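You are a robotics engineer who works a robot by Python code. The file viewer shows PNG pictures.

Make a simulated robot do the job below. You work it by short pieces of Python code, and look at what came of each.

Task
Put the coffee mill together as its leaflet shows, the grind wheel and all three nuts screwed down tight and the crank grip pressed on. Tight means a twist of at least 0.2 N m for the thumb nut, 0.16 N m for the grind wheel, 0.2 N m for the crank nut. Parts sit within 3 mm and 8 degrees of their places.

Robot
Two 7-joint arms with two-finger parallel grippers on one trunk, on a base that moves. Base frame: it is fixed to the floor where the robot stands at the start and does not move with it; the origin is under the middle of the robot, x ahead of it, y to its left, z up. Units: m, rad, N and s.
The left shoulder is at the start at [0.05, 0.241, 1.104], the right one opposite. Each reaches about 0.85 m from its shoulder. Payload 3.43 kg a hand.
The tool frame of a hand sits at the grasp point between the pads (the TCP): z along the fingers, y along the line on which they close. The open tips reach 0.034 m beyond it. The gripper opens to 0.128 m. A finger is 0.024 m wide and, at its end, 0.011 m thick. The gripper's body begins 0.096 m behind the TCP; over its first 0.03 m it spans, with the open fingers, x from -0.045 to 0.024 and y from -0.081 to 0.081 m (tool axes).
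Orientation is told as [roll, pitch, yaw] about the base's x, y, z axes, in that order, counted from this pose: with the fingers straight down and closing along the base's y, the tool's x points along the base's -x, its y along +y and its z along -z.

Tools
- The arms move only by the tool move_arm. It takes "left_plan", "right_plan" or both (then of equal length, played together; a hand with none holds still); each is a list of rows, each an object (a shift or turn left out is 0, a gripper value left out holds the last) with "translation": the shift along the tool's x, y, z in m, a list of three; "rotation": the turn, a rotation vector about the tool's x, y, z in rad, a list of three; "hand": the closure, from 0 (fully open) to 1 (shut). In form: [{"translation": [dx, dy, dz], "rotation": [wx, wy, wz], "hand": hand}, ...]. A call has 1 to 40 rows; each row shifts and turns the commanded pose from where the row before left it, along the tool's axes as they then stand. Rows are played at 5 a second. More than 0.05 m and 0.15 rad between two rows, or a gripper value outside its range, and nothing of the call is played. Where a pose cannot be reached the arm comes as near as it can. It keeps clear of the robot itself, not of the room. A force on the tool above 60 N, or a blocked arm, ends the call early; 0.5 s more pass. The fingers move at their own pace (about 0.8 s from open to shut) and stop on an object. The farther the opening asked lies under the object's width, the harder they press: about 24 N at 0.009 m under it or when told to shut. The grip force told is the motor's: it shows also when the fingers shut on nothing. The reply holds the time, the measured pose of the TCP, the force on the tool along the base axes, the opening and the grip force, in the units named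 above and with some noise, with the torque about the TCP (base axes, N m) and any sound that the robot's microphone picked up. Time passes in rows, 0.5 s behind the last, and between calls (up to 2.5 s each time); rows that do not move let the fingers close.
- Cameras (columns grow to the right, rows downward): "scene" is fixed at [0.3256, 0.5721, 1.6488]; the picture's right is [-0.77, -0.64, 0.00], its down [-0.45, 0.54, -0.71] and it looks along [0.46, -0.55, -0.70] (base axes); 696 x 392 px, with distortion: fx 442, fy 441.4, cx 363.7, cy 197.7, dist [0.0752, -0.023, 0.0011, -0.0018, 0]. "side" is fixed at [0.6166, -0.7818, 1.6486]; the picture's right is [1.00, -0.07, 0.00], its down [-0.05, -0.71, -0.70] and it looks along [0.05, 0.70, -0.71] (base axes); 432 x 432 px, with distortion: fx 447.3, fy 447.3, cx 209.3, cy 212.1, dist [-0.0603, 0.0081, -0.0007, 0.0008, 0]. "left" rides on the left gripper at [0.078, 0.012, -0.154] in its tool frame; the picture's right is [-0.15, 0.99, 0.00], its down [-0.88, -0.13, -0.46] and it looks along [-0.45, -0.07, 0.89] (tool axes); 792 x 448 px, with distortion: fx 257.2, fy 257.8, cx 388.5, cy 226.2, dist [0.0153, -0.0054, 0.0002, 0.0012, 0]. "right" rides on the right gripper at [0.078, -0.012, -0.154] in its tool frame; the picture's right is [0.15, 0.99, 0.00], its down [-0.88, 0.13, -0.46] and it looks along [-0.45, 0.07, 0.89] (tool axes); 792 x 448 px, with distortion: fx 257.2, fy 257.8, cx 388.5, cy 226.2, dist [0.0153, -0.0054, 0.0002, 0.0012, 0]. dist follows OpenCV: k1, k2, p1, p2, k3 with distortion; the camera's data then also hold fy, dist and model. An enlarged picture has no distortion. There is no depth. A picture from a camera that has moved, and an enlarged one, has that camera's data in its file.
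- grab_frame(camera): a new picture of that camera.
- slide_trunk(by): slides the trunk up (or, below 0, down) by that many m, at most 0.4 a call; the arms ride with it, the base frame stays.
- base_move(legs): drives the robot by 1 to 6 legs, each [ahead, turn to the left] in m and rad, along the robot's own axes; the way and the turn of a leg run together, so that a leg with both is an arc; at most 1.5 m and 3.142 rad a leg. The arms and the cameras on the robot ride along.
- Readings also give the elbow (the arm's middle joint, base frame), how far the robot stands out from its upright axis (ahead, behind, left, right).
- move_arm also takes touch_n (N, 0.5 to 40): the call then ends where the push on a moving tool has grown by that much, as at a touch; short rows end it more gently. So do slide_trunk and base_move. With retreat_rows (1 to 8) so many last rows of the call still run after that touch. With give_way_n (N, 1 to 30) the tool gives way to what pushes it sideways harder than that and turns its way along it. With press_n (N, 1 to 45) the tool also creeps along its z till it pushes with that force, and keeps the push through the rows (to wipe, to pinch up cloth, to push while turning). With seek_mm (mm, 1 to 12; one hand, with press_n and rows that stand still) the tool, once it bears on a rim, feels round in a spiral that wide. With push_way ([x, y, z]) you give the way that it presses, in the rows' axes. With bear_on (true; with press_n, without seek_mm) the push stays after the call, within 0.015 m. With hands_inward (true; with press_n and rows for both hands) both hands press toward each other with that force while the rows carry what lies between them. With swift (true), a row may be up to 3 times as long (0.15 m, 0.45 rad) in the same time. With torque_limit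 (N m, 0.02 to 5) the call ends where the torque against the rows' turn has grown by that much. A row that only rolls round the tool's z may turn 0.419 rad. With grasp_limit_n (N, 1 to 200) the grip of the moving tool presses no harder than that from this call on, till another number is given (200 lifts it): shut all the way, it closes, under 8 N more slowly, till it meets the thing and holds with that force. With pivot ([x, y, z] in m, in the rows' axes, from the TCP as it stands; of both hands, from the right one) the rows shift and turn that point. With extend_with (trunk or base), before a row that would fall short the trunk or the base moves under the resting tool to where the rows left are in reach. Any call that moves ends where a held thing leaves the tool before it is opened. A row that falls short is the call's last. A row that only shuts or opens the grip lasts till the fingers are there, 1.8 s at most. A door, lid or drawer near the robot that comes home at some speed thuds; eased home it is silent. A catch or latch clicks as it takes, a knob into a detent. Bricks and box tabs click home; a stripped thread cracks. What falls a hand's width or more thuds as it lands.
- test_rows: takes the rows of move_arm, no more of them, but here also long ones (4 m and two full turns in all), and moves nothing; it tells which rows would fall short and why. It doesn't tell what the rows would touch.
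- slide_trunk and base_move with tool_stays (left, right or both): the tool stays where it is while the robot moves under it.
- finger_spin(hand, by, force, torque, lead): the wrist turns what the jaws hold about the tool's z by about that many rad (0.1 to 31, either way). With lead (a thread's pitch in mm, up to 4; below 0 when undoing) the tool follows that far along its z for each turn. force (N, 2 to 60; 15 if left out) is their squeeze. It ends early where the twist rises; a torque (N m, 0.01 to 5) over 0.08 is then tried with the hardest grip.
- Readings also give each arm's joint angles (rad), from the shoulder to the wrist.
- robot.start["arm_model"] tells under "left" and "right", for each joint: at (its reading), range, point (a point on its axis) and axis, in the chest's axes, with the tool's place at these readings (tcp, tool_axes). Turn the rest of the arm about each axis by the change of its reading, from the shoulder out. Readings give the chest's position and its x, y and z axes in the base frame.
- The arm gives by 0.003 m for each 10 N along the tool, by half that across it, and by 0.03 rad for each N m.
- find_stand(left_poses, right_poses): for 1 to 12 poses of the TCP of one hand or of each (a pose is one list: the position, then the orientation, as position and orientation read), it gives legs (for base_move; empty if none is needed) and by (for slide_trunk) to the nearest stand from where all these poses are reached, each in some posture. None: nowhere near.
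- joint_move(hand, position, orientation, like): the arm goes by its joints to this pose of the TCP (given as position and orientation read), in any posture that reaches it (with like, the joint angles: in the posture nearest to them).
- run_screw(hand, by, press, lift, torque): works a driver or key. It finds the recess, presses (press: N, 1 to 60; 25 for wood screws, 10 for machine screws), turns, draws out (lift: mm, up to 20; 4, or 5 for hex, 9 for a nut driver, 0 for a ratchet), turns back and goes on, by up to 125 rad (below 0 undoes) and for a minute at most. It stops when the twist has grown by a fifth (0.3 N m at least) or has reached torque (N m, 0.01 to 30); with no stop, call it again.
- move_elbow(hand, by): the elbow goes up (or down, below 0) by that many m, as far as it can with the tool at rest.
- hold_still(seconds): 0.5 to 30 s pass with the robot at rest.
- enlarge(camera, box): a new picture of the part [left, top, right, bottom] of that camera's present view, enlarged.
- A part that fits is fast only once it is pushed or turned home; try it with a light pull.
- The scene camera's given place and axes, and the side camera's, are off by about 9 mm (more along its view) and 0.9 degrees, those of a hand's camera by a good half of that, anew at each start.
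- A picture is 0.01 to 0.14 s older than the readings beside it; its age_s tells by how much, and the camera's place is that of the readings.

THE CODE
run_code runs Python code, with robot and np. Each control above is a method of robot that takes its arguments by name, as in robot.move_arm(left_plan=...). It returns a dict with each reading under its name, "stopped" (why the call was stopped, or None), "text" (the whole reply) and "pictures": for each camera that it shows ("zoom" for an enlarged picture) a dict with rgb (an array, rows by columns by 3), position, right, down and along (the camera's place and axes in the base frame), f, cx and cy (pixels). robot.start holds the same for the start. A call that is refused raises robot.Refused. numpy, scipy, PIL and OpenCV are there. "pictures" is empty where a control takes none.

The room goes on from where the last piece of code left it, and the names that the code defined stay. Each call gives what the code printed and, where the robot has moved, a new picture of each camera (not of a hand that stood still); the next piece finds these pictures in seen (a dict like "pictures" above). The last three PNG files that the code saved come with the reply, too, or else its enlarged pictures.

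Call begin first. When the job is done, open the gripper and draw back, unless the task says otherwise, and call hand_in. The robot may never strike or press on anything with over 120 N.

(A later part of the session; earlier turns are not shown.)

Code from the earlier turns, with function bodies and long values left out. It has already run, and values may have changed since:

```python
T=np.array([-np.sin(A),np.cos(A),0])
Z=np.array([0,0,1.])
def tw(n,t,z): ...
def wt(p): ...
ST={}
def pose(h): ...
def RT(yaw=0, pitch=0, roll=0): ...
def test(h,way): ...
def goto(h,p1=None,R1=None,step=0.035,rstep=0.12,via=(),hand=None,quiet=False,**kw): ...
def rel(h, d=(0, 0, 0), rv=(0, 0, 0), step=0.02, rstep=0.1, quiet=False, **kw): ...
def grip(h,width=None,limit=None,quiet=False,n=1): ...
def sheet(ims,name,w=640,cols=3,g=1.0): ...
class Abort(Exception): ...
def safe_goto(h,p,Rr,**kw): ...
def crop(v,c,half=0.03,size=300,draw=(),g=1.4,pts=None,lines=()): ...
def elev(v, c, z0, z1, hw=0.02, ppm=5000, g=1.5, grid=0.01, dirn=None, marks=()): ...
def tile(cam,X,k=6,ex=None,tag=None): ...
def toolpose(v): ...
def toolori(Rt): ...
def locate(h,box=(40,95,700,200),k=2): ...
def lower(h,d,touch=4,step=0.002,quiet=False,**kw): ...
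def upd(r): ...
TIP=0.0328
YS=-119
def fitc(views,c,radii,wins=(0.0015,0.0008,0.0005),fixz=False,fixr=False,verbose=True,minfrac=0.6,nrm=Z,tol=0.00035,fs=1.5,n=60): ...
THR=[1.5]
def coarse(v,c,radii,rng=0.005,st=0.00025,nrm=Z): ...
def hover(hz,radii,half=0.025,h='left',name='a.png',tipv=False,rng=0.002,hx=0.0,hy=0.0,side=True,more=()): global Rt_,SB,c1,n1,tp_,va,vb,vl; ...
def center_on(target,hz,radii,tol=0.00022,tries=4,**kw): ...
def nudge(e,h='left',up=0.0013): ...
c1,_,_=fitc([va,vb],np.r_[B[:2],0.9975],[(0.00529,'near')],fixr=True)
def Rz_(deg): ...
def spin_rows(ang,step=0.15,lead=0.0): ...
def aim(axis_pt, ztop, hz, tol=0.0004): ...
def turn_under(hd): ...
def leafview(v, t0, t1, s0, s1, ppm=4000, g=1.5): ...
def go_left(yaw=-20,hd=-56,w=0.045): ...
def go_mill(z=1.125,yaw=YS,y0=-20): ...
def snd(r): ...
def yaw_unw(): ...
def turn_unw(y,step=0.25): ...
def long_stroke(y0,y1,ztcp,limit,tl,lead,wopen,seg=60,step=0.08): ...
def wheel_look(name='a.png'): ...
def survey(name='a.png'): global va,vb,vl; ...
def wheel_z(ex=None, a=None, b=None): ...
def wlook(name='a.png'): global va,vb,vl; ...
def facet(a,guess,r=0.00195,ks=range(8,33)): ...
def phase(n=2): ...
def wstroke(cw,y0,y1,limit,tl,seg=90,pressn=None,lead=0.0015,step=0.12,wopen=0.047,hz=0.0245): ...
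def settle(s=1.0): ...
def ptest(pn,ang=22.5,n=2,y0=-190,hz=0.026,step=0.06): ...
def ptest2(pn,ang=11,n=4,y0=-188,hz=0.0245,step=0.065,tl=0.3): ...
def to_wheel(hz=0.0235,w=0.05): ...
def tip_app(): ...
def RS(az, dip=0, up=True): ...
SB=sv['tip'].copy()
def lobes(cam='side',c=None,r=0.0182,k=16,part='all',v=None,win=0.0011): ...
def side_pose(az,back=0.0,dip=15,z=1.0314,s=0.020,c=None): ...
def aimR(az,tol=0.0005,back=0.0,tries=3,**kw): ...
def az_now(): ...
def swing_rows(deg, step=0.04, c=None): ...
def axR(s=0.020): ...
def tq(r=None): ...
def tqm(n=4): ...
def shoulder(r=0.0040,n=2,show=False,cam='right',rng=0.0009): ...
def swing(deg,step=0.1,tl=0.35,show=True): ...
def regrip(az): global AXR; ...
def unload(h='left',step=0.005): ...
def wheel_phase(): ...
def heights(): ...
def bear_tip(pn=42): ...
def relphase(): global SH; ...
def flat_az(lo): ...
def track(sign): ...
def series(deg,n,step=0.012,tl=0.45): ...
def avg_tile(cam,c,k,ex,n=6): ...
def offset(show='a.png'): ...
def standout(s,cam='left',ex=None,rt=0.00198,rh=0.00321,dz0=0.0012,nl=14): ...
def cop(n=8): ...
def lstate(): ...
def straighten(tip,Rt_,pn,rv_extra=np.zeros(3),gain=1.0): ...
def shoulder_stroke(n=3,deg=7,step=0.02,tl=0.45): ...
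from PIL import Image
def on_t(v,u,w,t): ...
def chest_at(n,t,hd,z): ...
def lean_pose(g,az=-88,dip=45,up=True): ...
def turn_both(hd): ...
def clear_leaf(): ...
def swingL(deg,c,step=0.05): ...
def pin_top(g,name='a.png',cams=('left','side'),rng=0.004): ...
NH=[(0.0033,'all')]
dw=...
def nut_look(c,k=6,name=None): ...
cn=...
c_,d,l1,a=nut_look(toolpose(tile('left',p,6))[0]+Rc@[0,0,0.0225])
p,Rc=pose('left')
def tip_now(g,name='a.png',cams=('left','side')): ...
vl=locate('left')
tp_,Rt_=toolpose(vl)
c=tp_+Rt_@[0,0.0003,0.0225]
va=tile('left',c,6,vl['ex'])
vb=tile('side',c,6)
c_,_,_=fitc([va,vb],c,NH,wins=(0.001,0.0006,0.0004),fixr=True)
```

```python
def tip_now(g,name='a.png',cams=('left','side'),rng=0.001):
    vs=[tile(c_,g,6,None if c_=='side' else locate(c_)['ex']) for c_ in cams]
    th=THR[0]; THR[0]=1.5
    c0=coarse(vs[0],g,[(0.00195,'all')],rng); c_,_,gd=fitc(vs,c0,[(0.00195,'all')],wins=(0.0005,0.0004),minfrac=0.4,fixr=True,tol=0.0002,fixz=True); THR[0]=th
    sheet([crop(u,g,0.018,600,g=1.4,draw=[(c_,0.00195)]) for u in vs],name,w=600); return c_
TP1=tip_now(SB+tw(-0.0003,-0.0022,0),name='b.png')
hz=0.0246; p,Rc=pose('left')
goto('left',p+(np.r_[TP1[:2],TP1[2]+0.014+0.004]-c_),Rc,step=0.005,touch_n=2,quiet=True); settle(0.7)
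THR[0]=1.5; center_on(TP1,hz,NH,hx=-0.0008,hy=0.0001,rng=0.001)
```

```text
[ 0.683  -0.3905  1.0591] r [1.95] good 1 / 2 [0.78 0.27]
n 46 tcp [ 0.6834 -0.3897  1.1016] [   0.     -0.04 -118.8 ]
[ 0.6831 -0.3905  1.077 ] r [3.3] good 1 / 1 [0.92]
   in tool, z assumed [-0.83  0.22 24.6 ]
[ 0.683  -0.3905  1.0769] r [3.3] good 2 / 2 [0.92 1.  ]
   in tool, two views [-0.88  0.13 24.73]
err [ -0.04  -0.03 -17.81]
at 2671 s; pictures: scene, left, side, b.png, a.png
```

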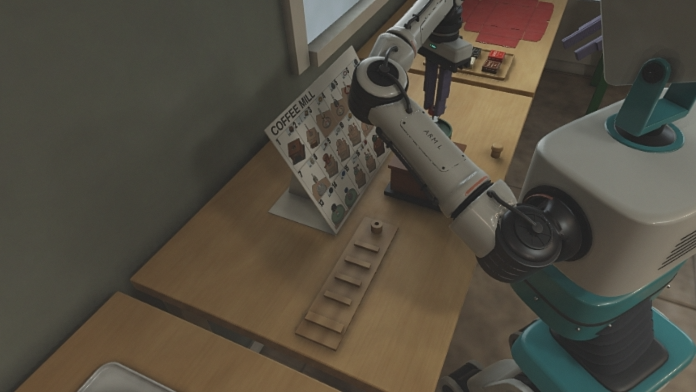

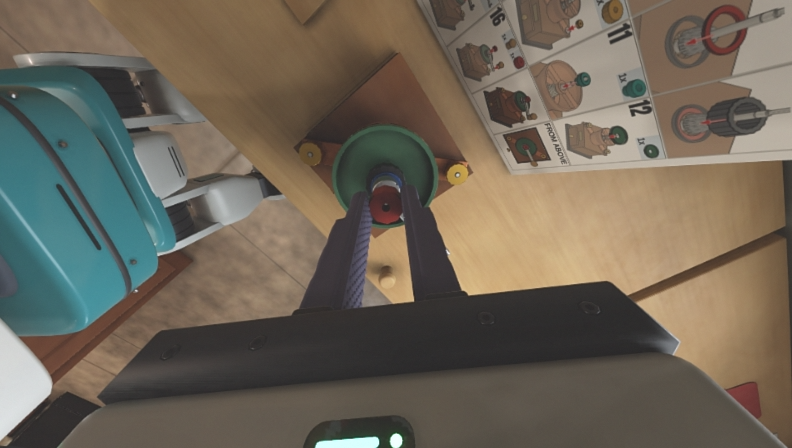

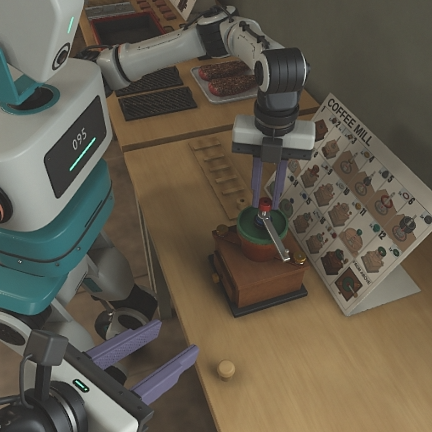

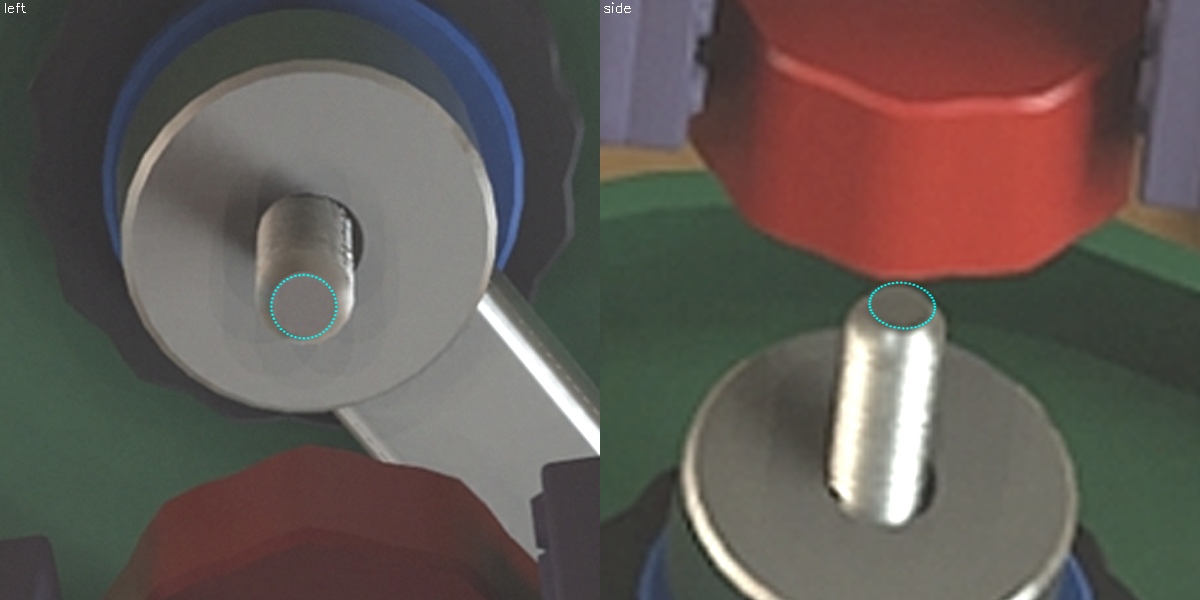

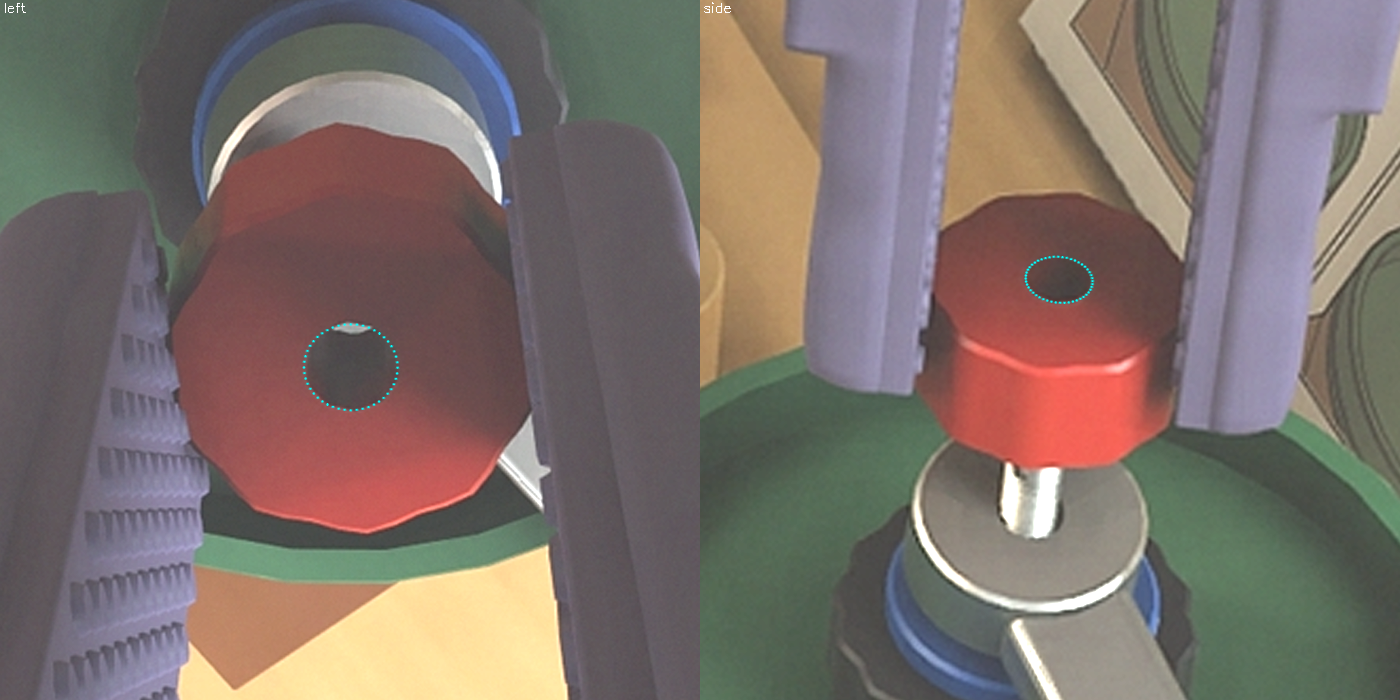

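```python
r=lower('left',0.011,touch=2,step=0.001); settle(0.6); print(ST['left_mean force'])
hover(hz,NH,hx=-0.0008,hy=0.0001,rng=0.001); print('nut top',wt(c1))
```

```text
left ntz [ 0.6828 -0.3881  1.0898] ori [   0.     0.  -118.8] F [-1.2, -0.5, -0.5] w 0.0242 g 16.5 q [ 1.92  0.24 -1.56  1.31  1.88 -1.74 -0.36]
  >> left joints allow a turn about the tool's z of: [2.618, -3.84]
   went down 11.6 of 11.0 mm
[0.18, -0.09, -0.14]
n 46 tcp [ 0.683  -0.3895  1.0904] [  -0.01   -0.03 -118.8 ]
[ 0.6828 -0.3903  1.0658] r [3.3] good 1 / 1 [1.]
   in tool, z assumed [-0.8   0.21 24.6 ]
[ 0.6826 -0.3903  1.0657] r [3.3] good 2 / 2 [1. 1.]
   in tool, two views [-0.86  0.12 24.74]
nut top [ 0.6826 -0.3903  1.0657]
at 2674 s; pictures: scene, left, side, a.png
```

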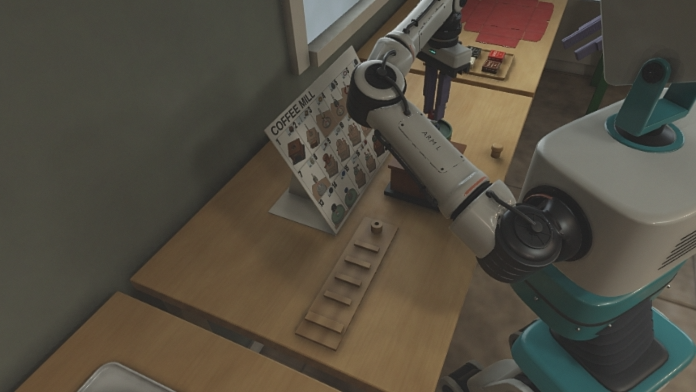

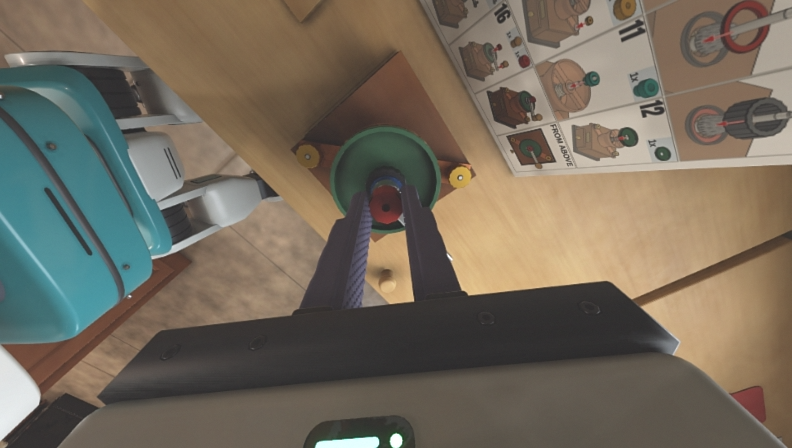

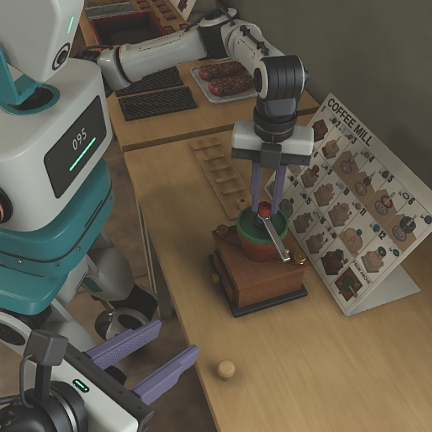

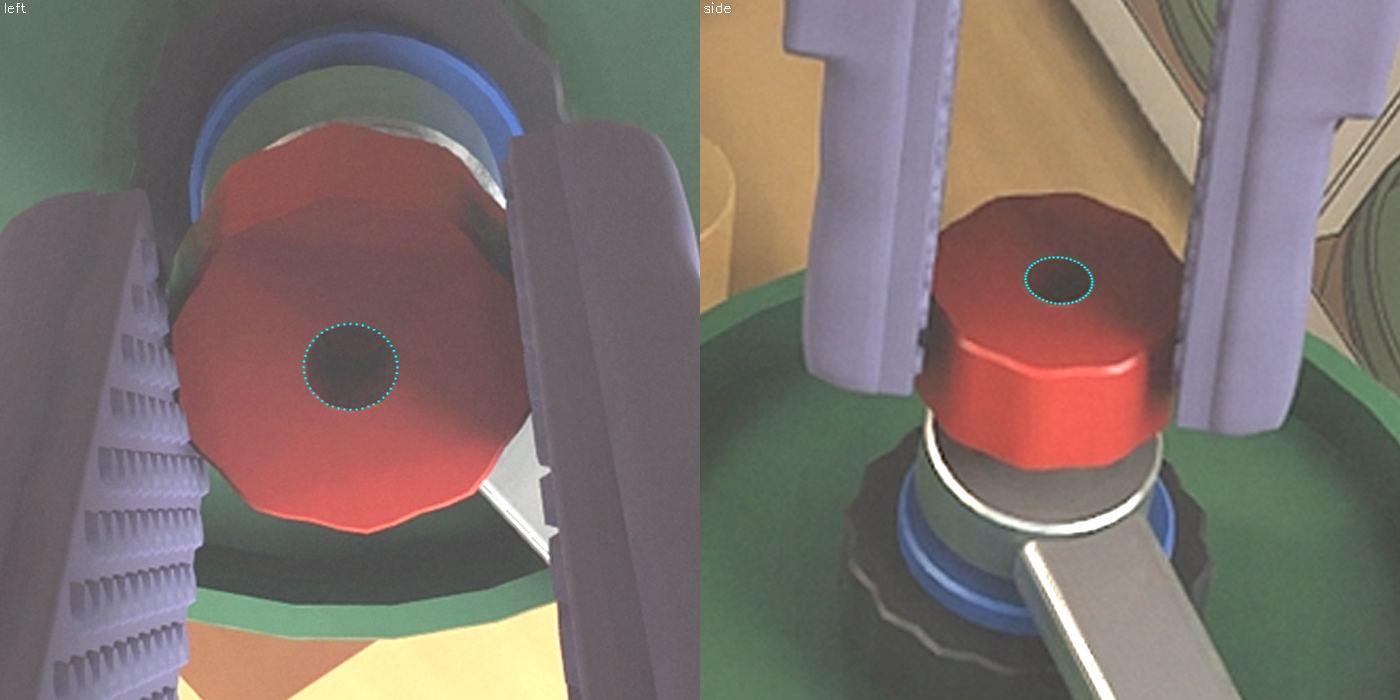

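```python
AX0=tw(0.6833,-0.3878,0)
nudge(wt(AX0-c1),up=0.0003); print(ST['left_mean force'])
Rsh=RS(65,0); KP=np.r_[(AX0-T*0.093)[:2],0]
def shelf_pose(ztop,back=0.0,Rr=None,kp=None):
    Rr=Rsh if Rr is None else Rr; kp=KP if kp is None else kp
    return np.r_[kp[:2],ztop-0.0125]-Rr[:,2]*(TIP-0.012+back),Rr
print(test('right',[(tw(0.58,-0.63,1.08),RS(58,12)),shelf_pose(1.010,0.05),shelf_pose(1.010),shelf_pose(1.033)])['text'])
safe_goto('right',*shelf_pose(1.010,0.05),via=[(tw(0.58,-0.63,1.08),RS(58,12))],hand=1-0.002/0.128); settle(0.8)
print(wt(np.array(ST['right_elbow'])))
vr=locate('right'); tpr,Rr_=toolpose(vr); print(vr['n'],wt(tpr),toolori(Rr_),wt(pose('right')[0]))
g=tw(0.683,-0.485,1.03); sheet([crop(tile('right',g,3,vr['ex']),g,0.06,700,g=1.4),crop(tile('side',g,4),g,0.07,700,g=1.4)],'a.png',w=700)
```

```text
[0.24, -0.55, 0.26]
every row is in reach
right ntz [ 0.6545 -0.5451  0.997 ] ori [-169.   90.   76.] F [-0.6, 0.3, -0.5] w 0.0001 g 18.9 q [ 0.99  0.46 -0.78  0.8  -0.71  1.6  -1.61]
  >> right joints allow a turn about the tool's z of: [4.887, -1.396]
[ 0.295  -0.6086  1.0226]
205 [ 0.6547 -0.5451  0.9984] [-156.17   89.88   88.8 ] [ 0.6548 -0.5455  0.9974]
at 2680 s; pictures: scene, right, side, a.png
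```

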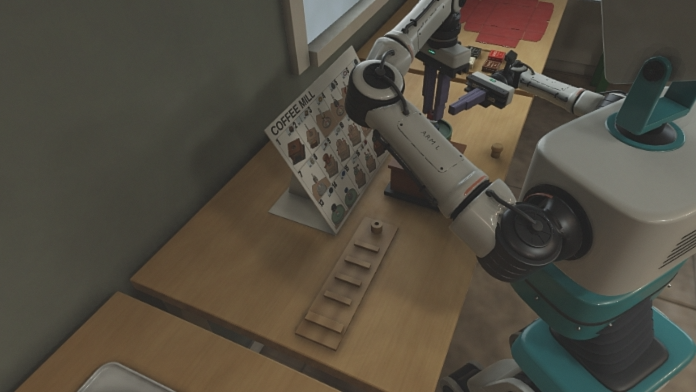

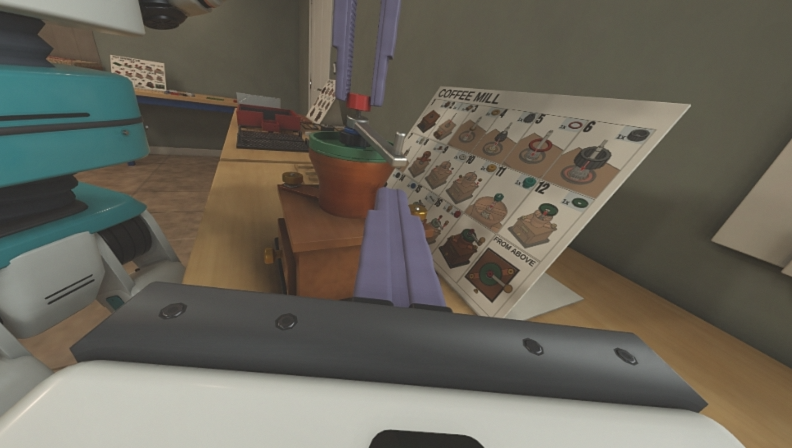

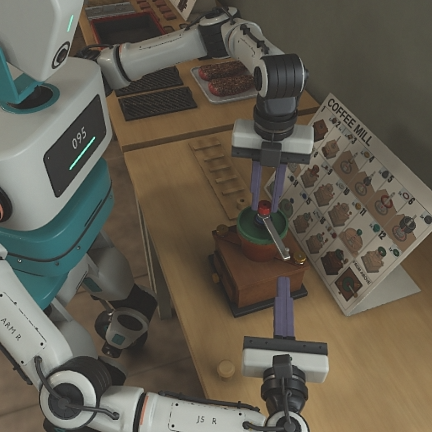

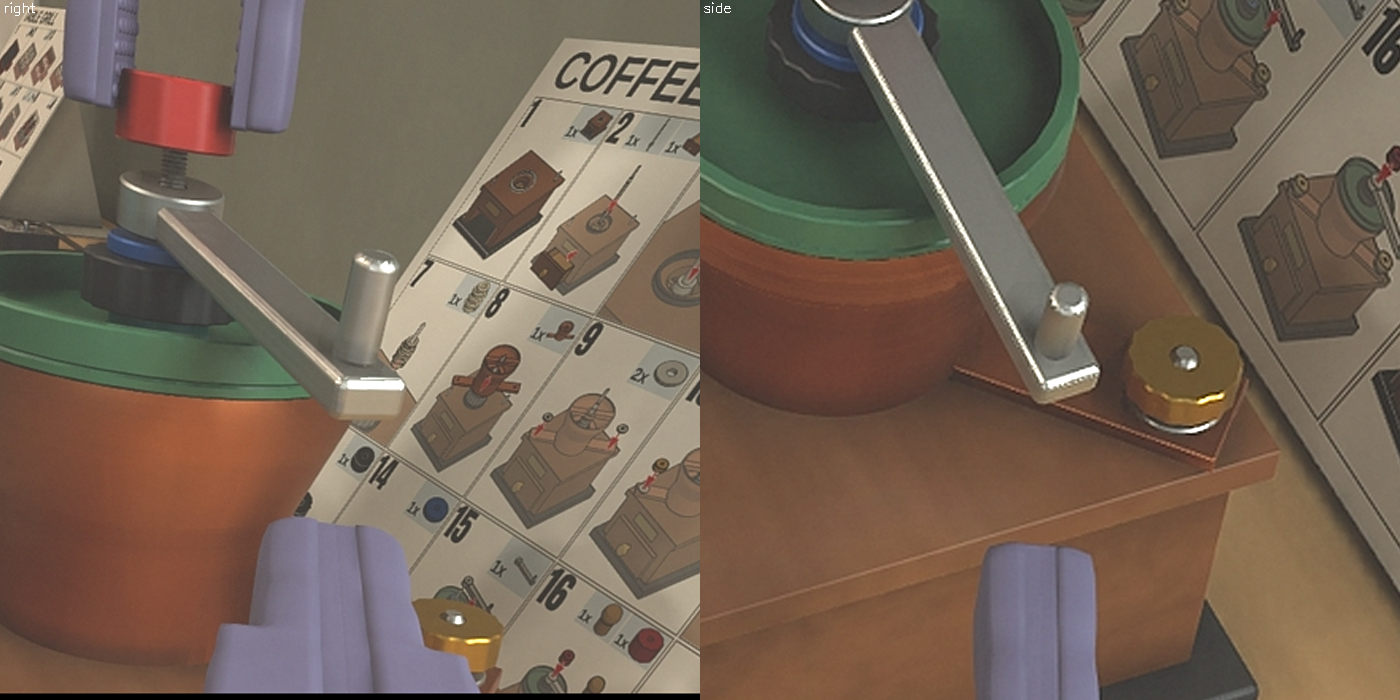

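```python
r=goto('right',*shelf_pose(1.009),step=0.006,touch_n=2.5)
if not r['stopped']:
    r=goto('right',*shelf_pose(1.0295),step=0.003,touch_n=2.5); settle(0.8)
def pin_pos(g,name='a.png',cams=('right','side'),half=0.02):
    vs=[tile(c_,g,6,None if c_=='side' else locate(c_)['ex']) for c_ in cams]
    sheet([crop(u,g,half,600,g=1.2,draw=[(g,0.0026),(g-Z*0.0015,0.004),(g-Z*0.018,0.004)]) for u in vs],name,w=600); return vs
vs=pin_pos(np.r_[(AX0-T*0.095)[:2],1.0582]); tpr,Rr_=toolpose(vs[0]); print(wt(tpr))
a=tile('right',np.r_[AX0[:2],1.04],6,vs[0]['ex']); Image.fromarray(elev(a,AX0+Z*1.04,1.015,1.075,hw=0.035,ppm=12000,grid=0.005)).save('b.png')
```

```text
right ntz [ 0.6748 -0.4992  0.9967] ori [ -33.1   90.  -148. ] F [-0.7, 0.0, 0.5] w 0.0001 g 18.8 q [ 0.96  0.44 -0.83  0.93 -0.7   1.46 -1.58]
  >> right joints allow a turn about the tool's z of: [5.061, -1.571]
right ntz [ 0.674  -0.5009  1.0167] ori [ -27.    90.1 -142.1] F [0.8, 0.0, 0.5] w 0.0001 g 18.6 q [ 0.98  0.45 -0.82  0.98 -0.69  1.44 -1.53]
  >> right joints allow a turn about the tool's z of: [5.061, -1.571]
[ 0.6745 -0.5008  1.0173]
at 2686 s; pictures: scene, right, side, a.png, b.png
```

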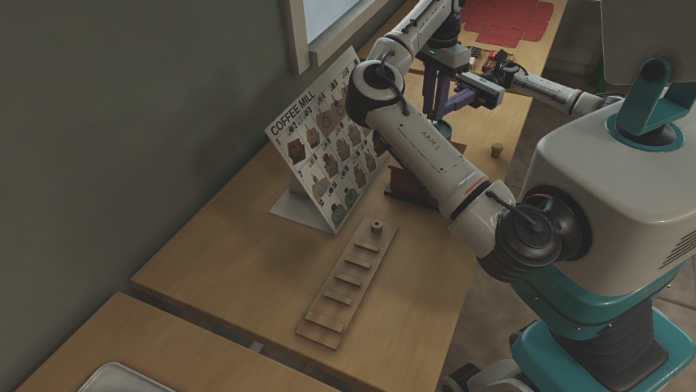

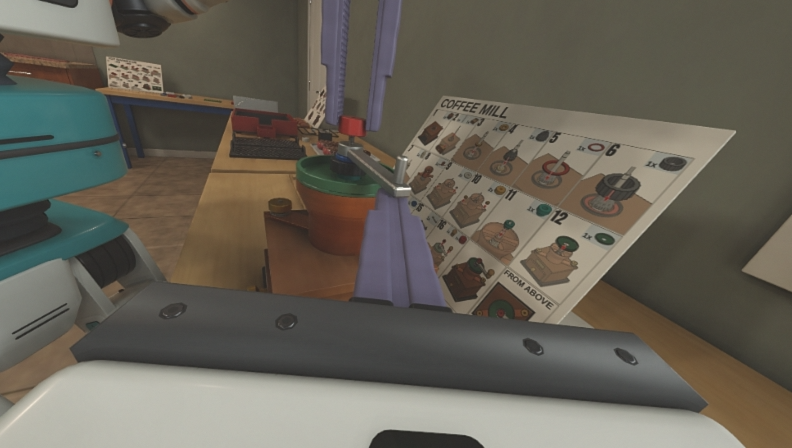

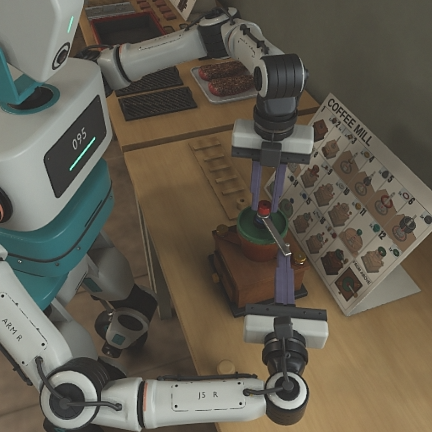

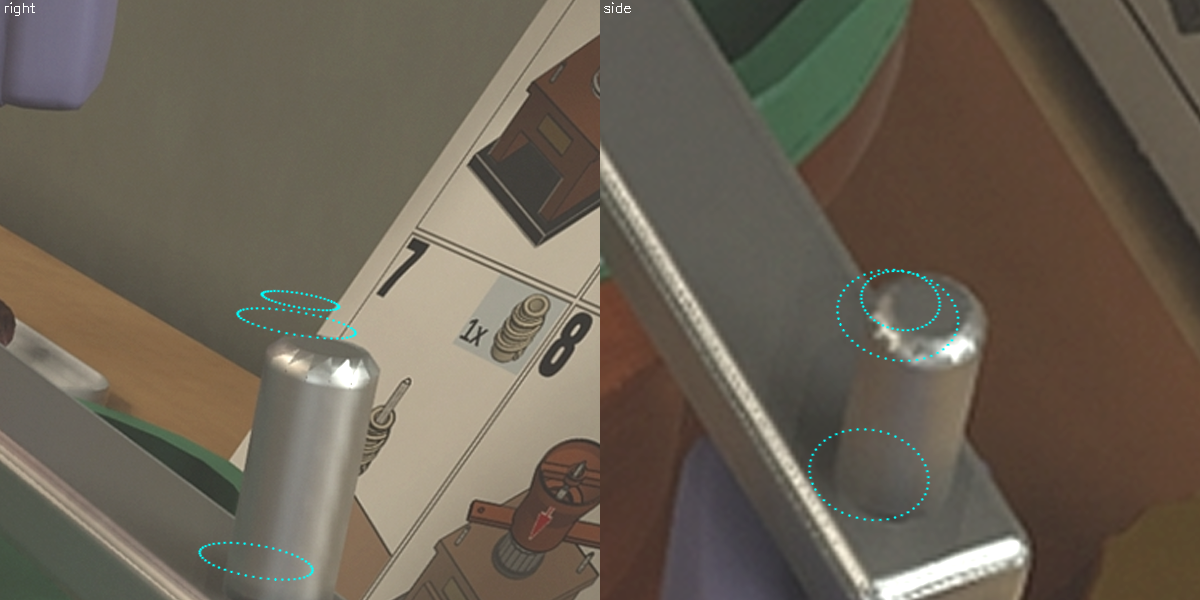

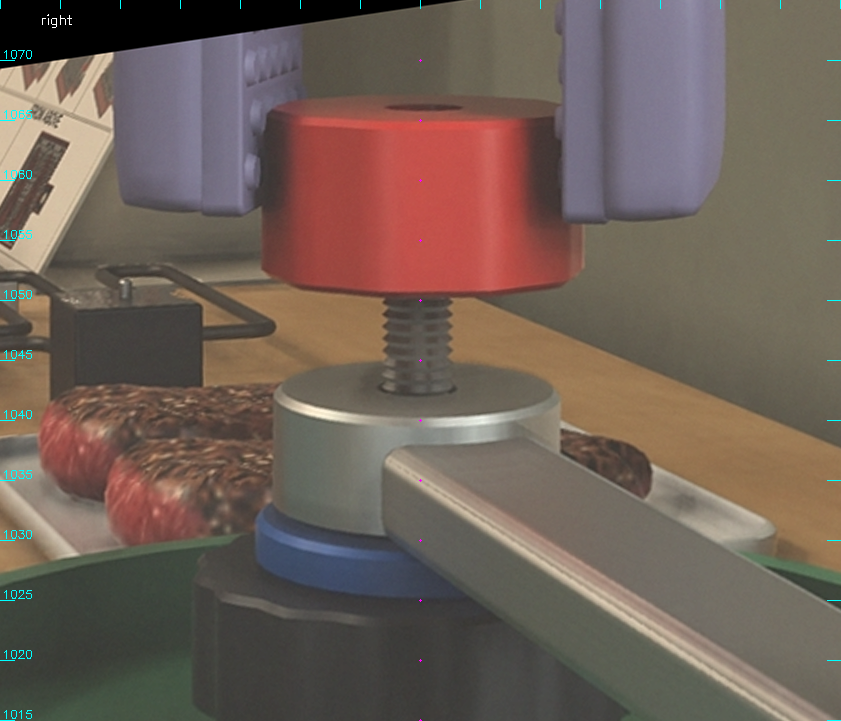

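```python
rel('right',(0,0,0.0028),step=0.002,quiet=True); settle(0.8)
def gapview(name='b.png',z0=1.02,z1=1.07,keep=None):
    vr=locate('right'); a=tile('right',np.r_[AX0[:2],1.045],6,vr['ex']); im=elev(a,AX0+Z*1.045,z0,z1,hw=0.03,ppm=12000,grid=0.005)
    if name: Image.fromarray(im).save(name)
    return im,a
im0,_=gapview(None)
r=lower('left',0.0095,touch=2,step=0.001); settle(0.6); print(ST['left_mean force'],ST['right_mean force'])
im1,_=gapview(None); Image.fromarray(np.hstack([im0,im1])).save('b.png')
vs=pin_pos(np.r_[(AX0-T*0.095)[:2],1.0582])
```

```text
left ntz [ 0.6829 -0.387   1.0842] ori [   0.     0.  -118.8] F [-0.4, -0.1, -0.2] w 0.0242 g 15.7 q [ 1.91  0.25 -1.57  1.33  1.87 -1.73 -0.35]
STOPPED: stopped in row 8 (left hand): the force on the tool changed by as much as was asked; the commanded pose now lies on the row's line, as far along as the tool got
  >> left joints allow a turn about the tool's z of: [2.618, -3.84] | stopped in row 8 (left hand): the force on the tool changed by as much as was asked; the commanded pose now lies on the row's line, as far along as the tool got
   went down 6.3 of 9.5 mm
[-0.47, 0.17, 0.54] [0.04, 0.13, -0.31]
at 2691 s; pictures: scene, right, left, side, b.png, a.png
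```

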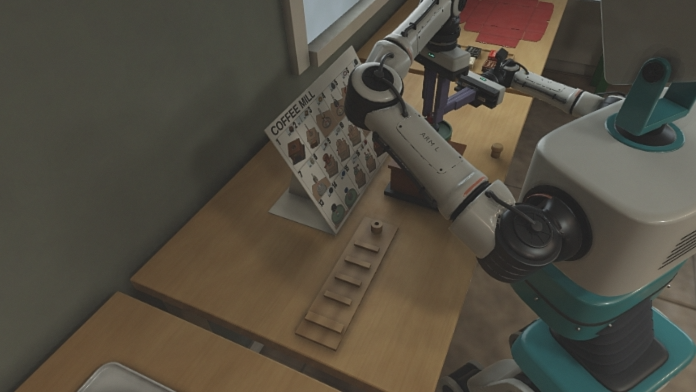

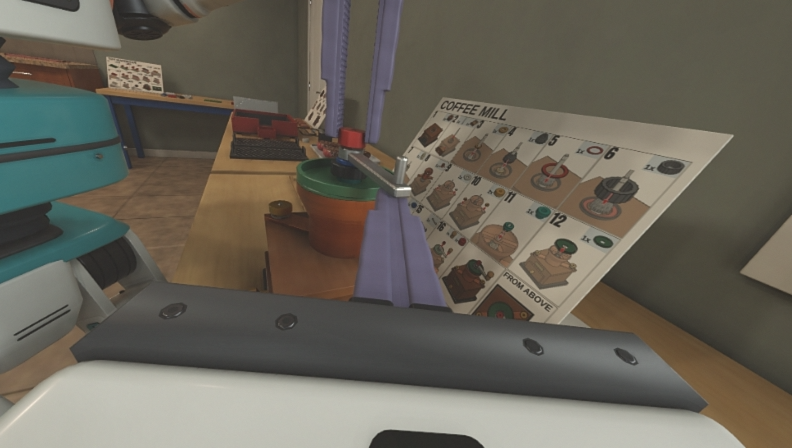

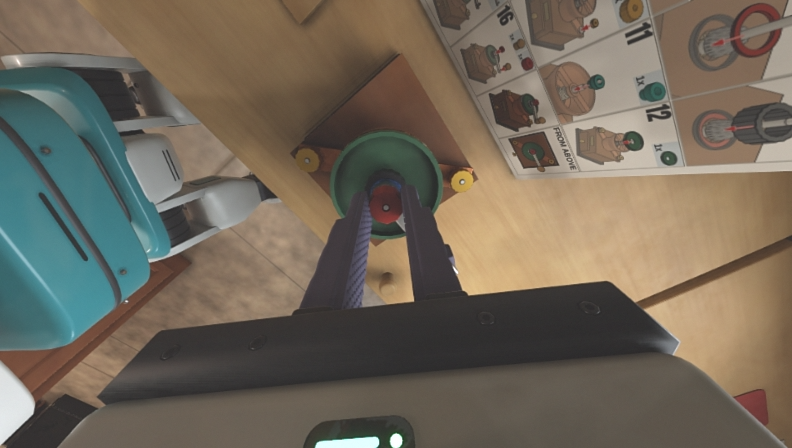

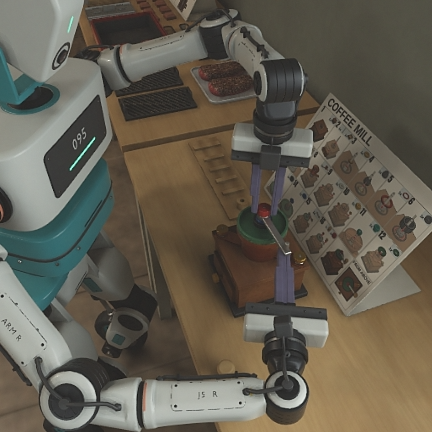

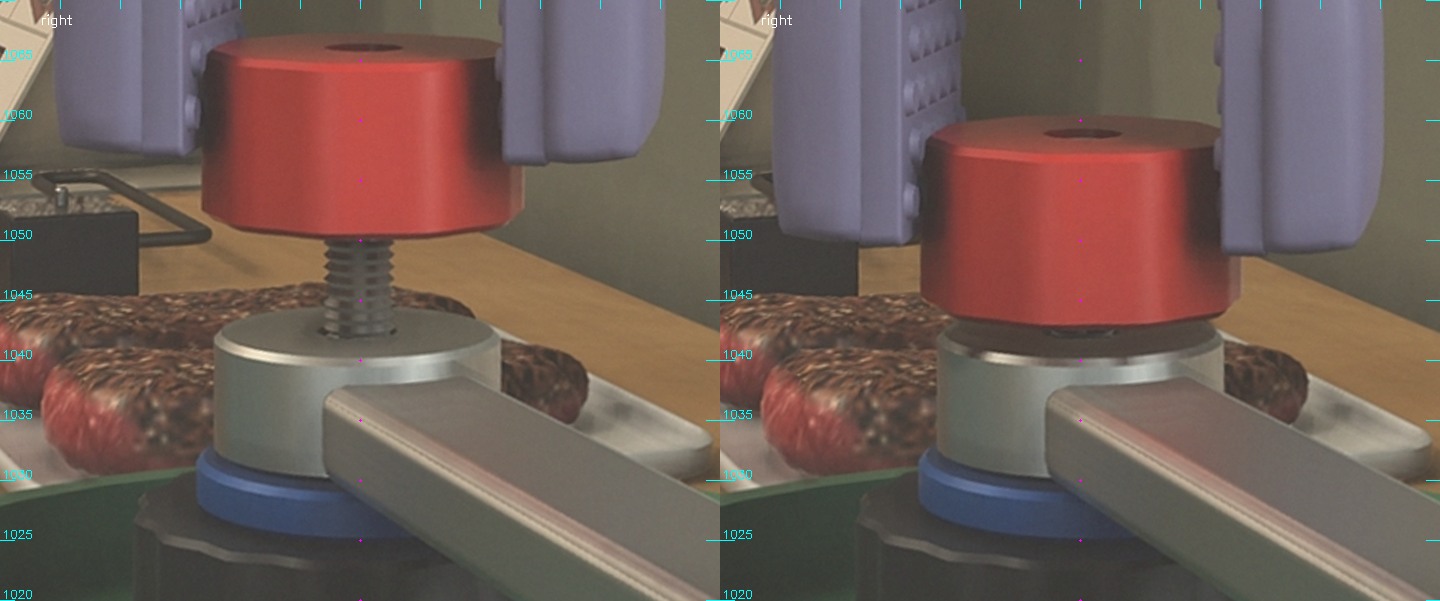

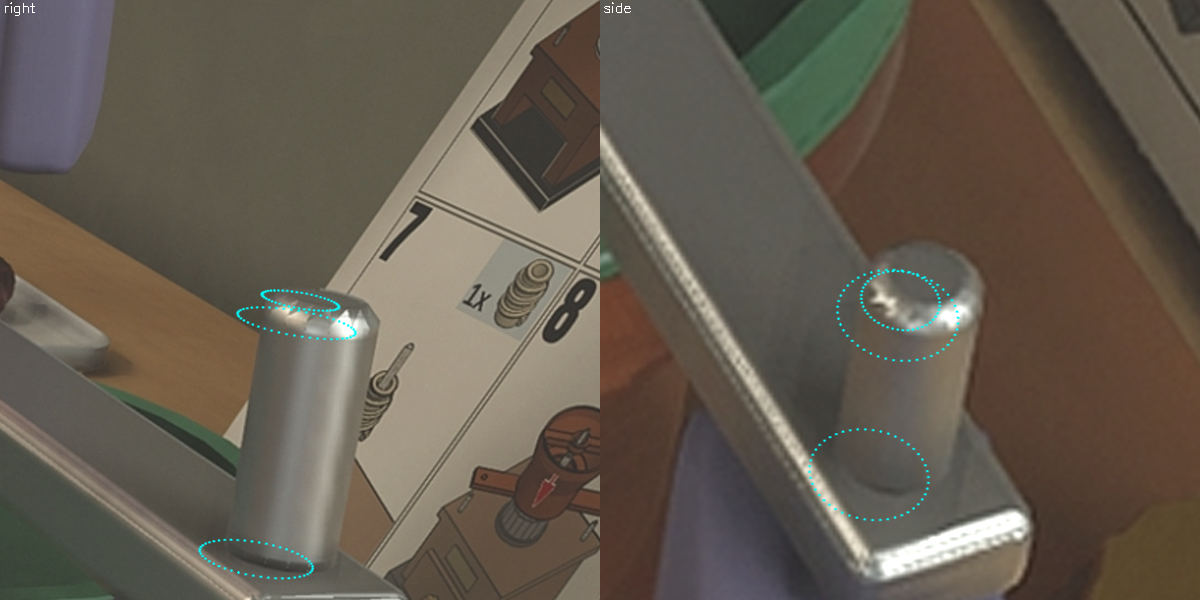

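```python
grip('left',None,limit=40,n=1,quiet=True)
p,Rc=pose('left'); rows=swingL(123,p+Rc@[-0.00085,0.0001,0],step=0.1); z0=p[2]
r=upd(robot.move_arm(left_plan=[{}]*3+rows,press_n=12,torque_limit=0.12)); print(r['left_torque'],r['left_contact_force'],r['right_contact_force'],snd(r),yaw_unw(),(pose('left')[0][2]-z0)*1000)
settle(0.5); im2,_=gapview(None); Image.fromarray(np.hstack([im1,im2])).save('b.png')
```

```text
[0.11, 0.06, 0.03] [0.6, 0.7, 13.0] [-0.7, 0.7, -0.5] [] -241.50705905743968 -0.700000000000145
at 2697 s; pictures: scene, right, left, side, b.png
```

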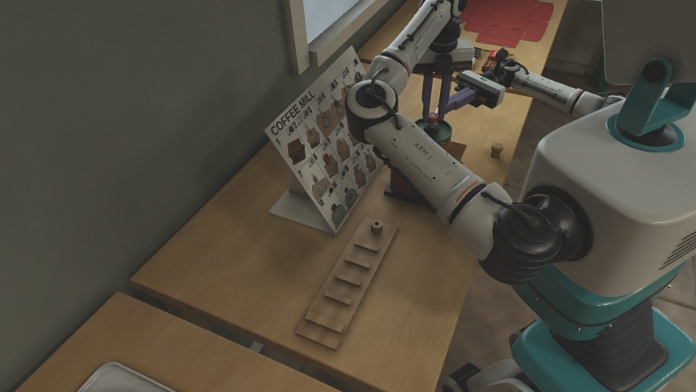

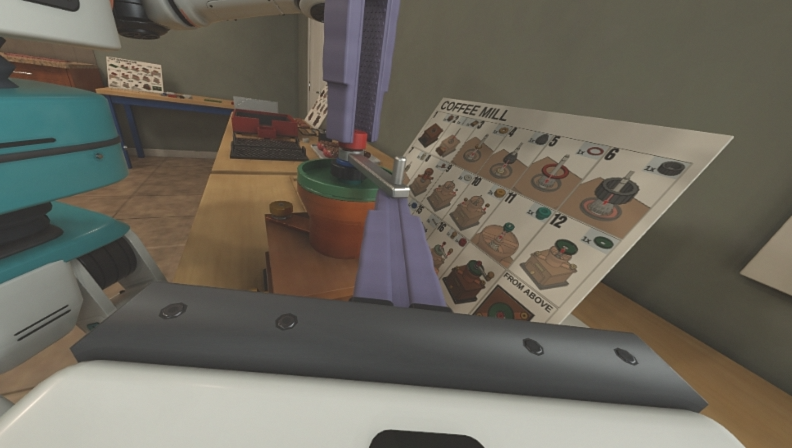

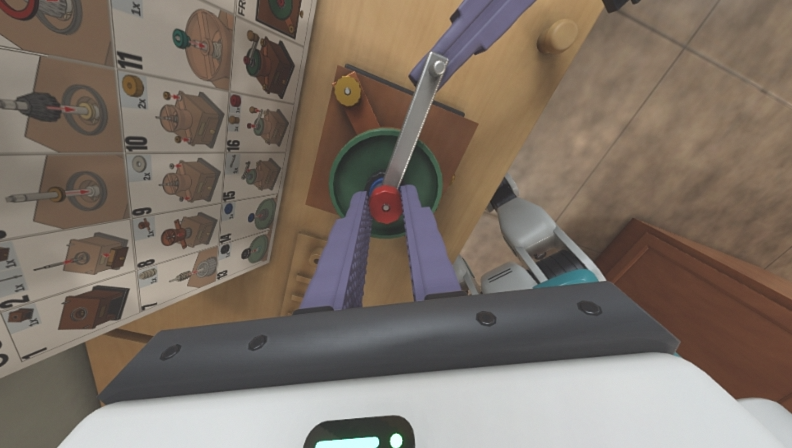

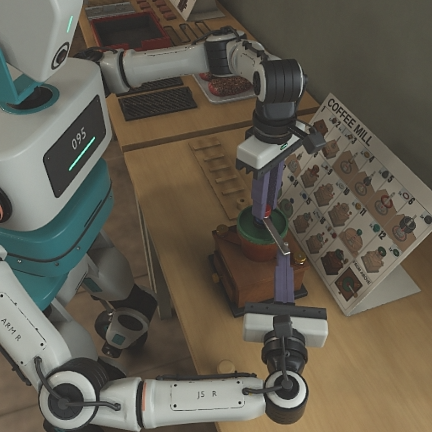

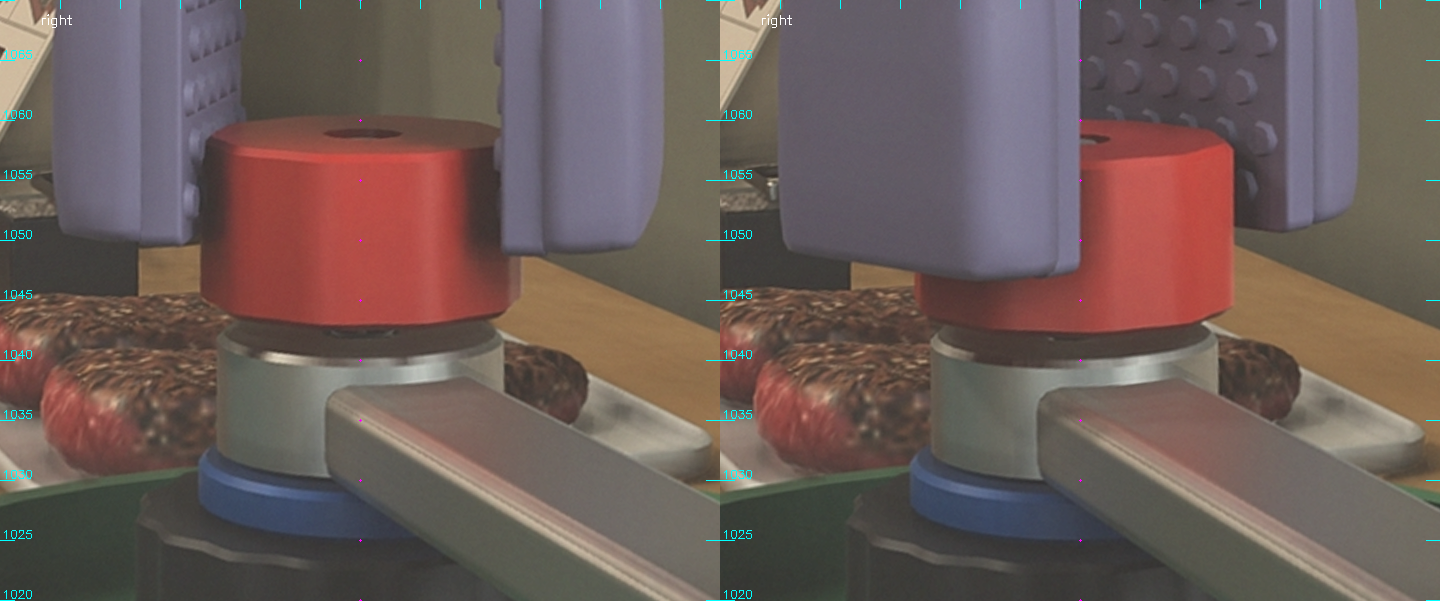

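```python
NT=[122.6]; IMS=[]
def nrelease(wopen=0.036):
    unload(); grip('left',wopen,n=1,quiet=True)
def nstroke(y0,y1,pressn=12,tl=0.12,step=0.12,hzn=0.0235,ztop=None,seg=180):
    ztop=(1.0589-NT[0]/360*0.001) if ztop is None else ztop
    turn_unw(y0); settle(0.4)
    dz=ztop+hzn-pose('left')[0][2]
    if abs(dz)>0.0015: rel('left',(0,0,dz),step=0.004,quiet=True); settle(0.5)
    e,n_=aim(AX0,ztop,hzn)
    if n_<15: raise Abort('leaflet')
    grip('left',None,limit=40,n=1,quiet=True); ya=yaw_unw(); w0=ST['left_width']; z0=pose('left')[0][2]; stop=False; first=True
    while yaw_unw()-y1>3 and not stop:
        a=min(seg,yaw_unw()-y1); yb=yaw_unw()
        r=upd(robot.move_arm(left_plan=([{}]*3 if first else [])+spin_rows(np.radians(a),step),press_n=pressn,torque_limit=tl)); first=False
        NT[0]+=yb-yaw_unw(); stop=bool(r['stopped'] or snd(r))
        print('total %.0f'%NT[0],'Tz',r['left_torque'][2],'F',r['left_contact_force'],'FR',r['right_contact_force'],'w',w0,ST['left_width'],'dz %.1f'%((pose('left')[0][2]-z0)*1000),snd(r))
    return stop
nrelease()
for k in range(2):
    st_=nstroke(-62,-242); nrelease(); IMS.append(gapview(None)[0])
    if st_: break
Image.fromarray(np.hstack(IMS[-2:])).save('b.png')
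```

```text
unloaded [-0.01, -0.52, 0.2]
total 302 Tz 0.04 F [-0.3, 0.3, 14.5] FR [0.2, -0.5, -0.2] w 0.0244 0.0244 dz -0.8 []
unloaded [-0.26, -1.17, 1.76]
total 482 Tz 0.02 F [-1.7, 1.4, 12.0] FR [-1.2, 0.0, -0.6] w 0.0243 0.0243 dz -0.9 []
unloaded [-0.33, 0.17, 0.19]
at 2743 s; pictures: scene, right, left, side, b.png
```

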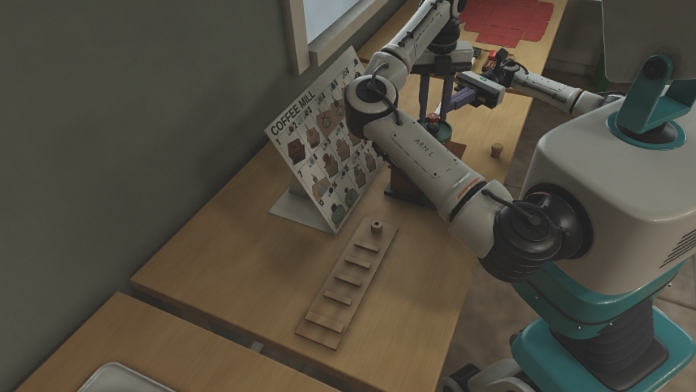

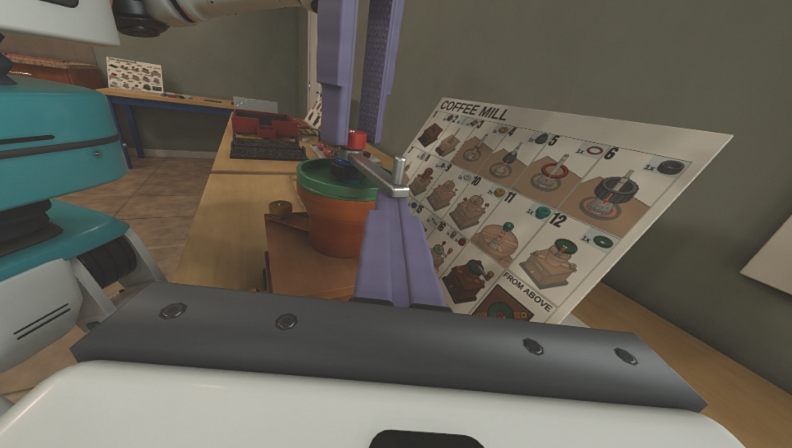

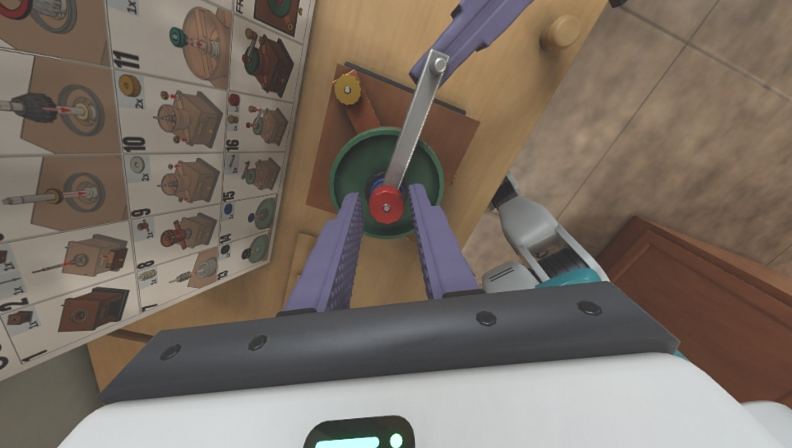

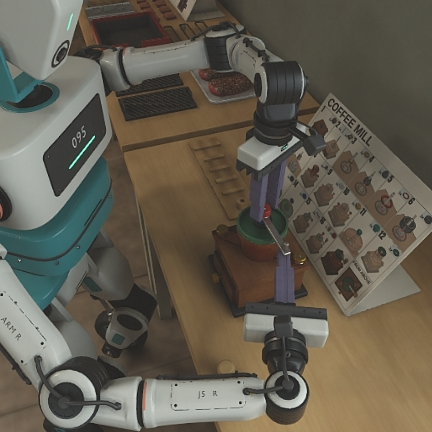

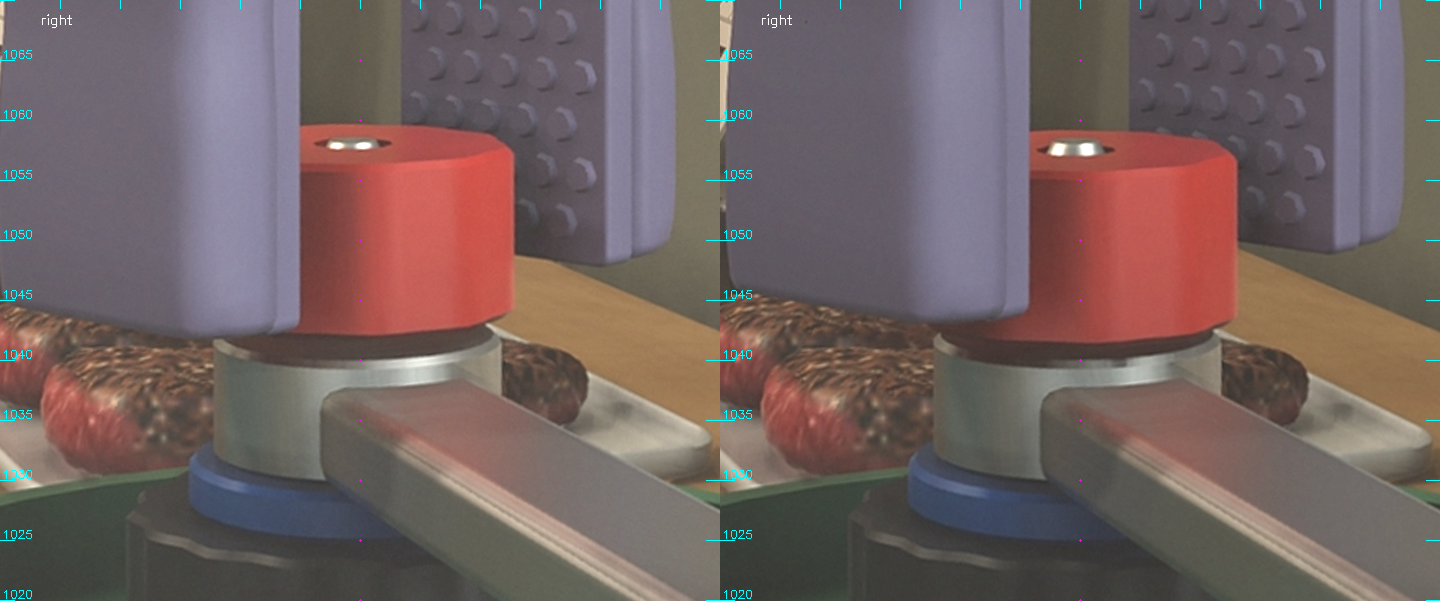

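```python
for k in range(2):
    st_=nstroke(-62,-242,seg=90,tl=0.10); nrelease(); IMS.append(gapview(None)[0])
    if st_: break
Image.fromarray(np.hstack(IMS[-2:])).save('b.png')
```

```text
total 572 Tz 0.0 F [0.7, 1.1, 10.9] FR [-0.3, 0.8, -1.2] w 0.0244 0.0244 dz -0.5 []
total 662 Tz 0.01 F [-0.6, 1.7, 11.7] FR [-0.5, 0.4, 0.0] w 0.0244 0.0244 dz -0.8 []
unloaded [-0.18, -0.31, 0.11]
total 751 Tz 0.05 F [-0.2, 0.6, 11.4] FR [0.0, 0.9, -0.3] w 0.0243 0.0243 dz -0.9 []
total 842 Tz 0.02 F [-0.6, -0.4, 11.0] FR [-0.2, -0.6, -0.4] w 0.0243 0.0243 dz -1.1 []
unloaded [-0.83, -0.76, 0.01]
at 2777 s; pictures: scene, right, side, b.png
```

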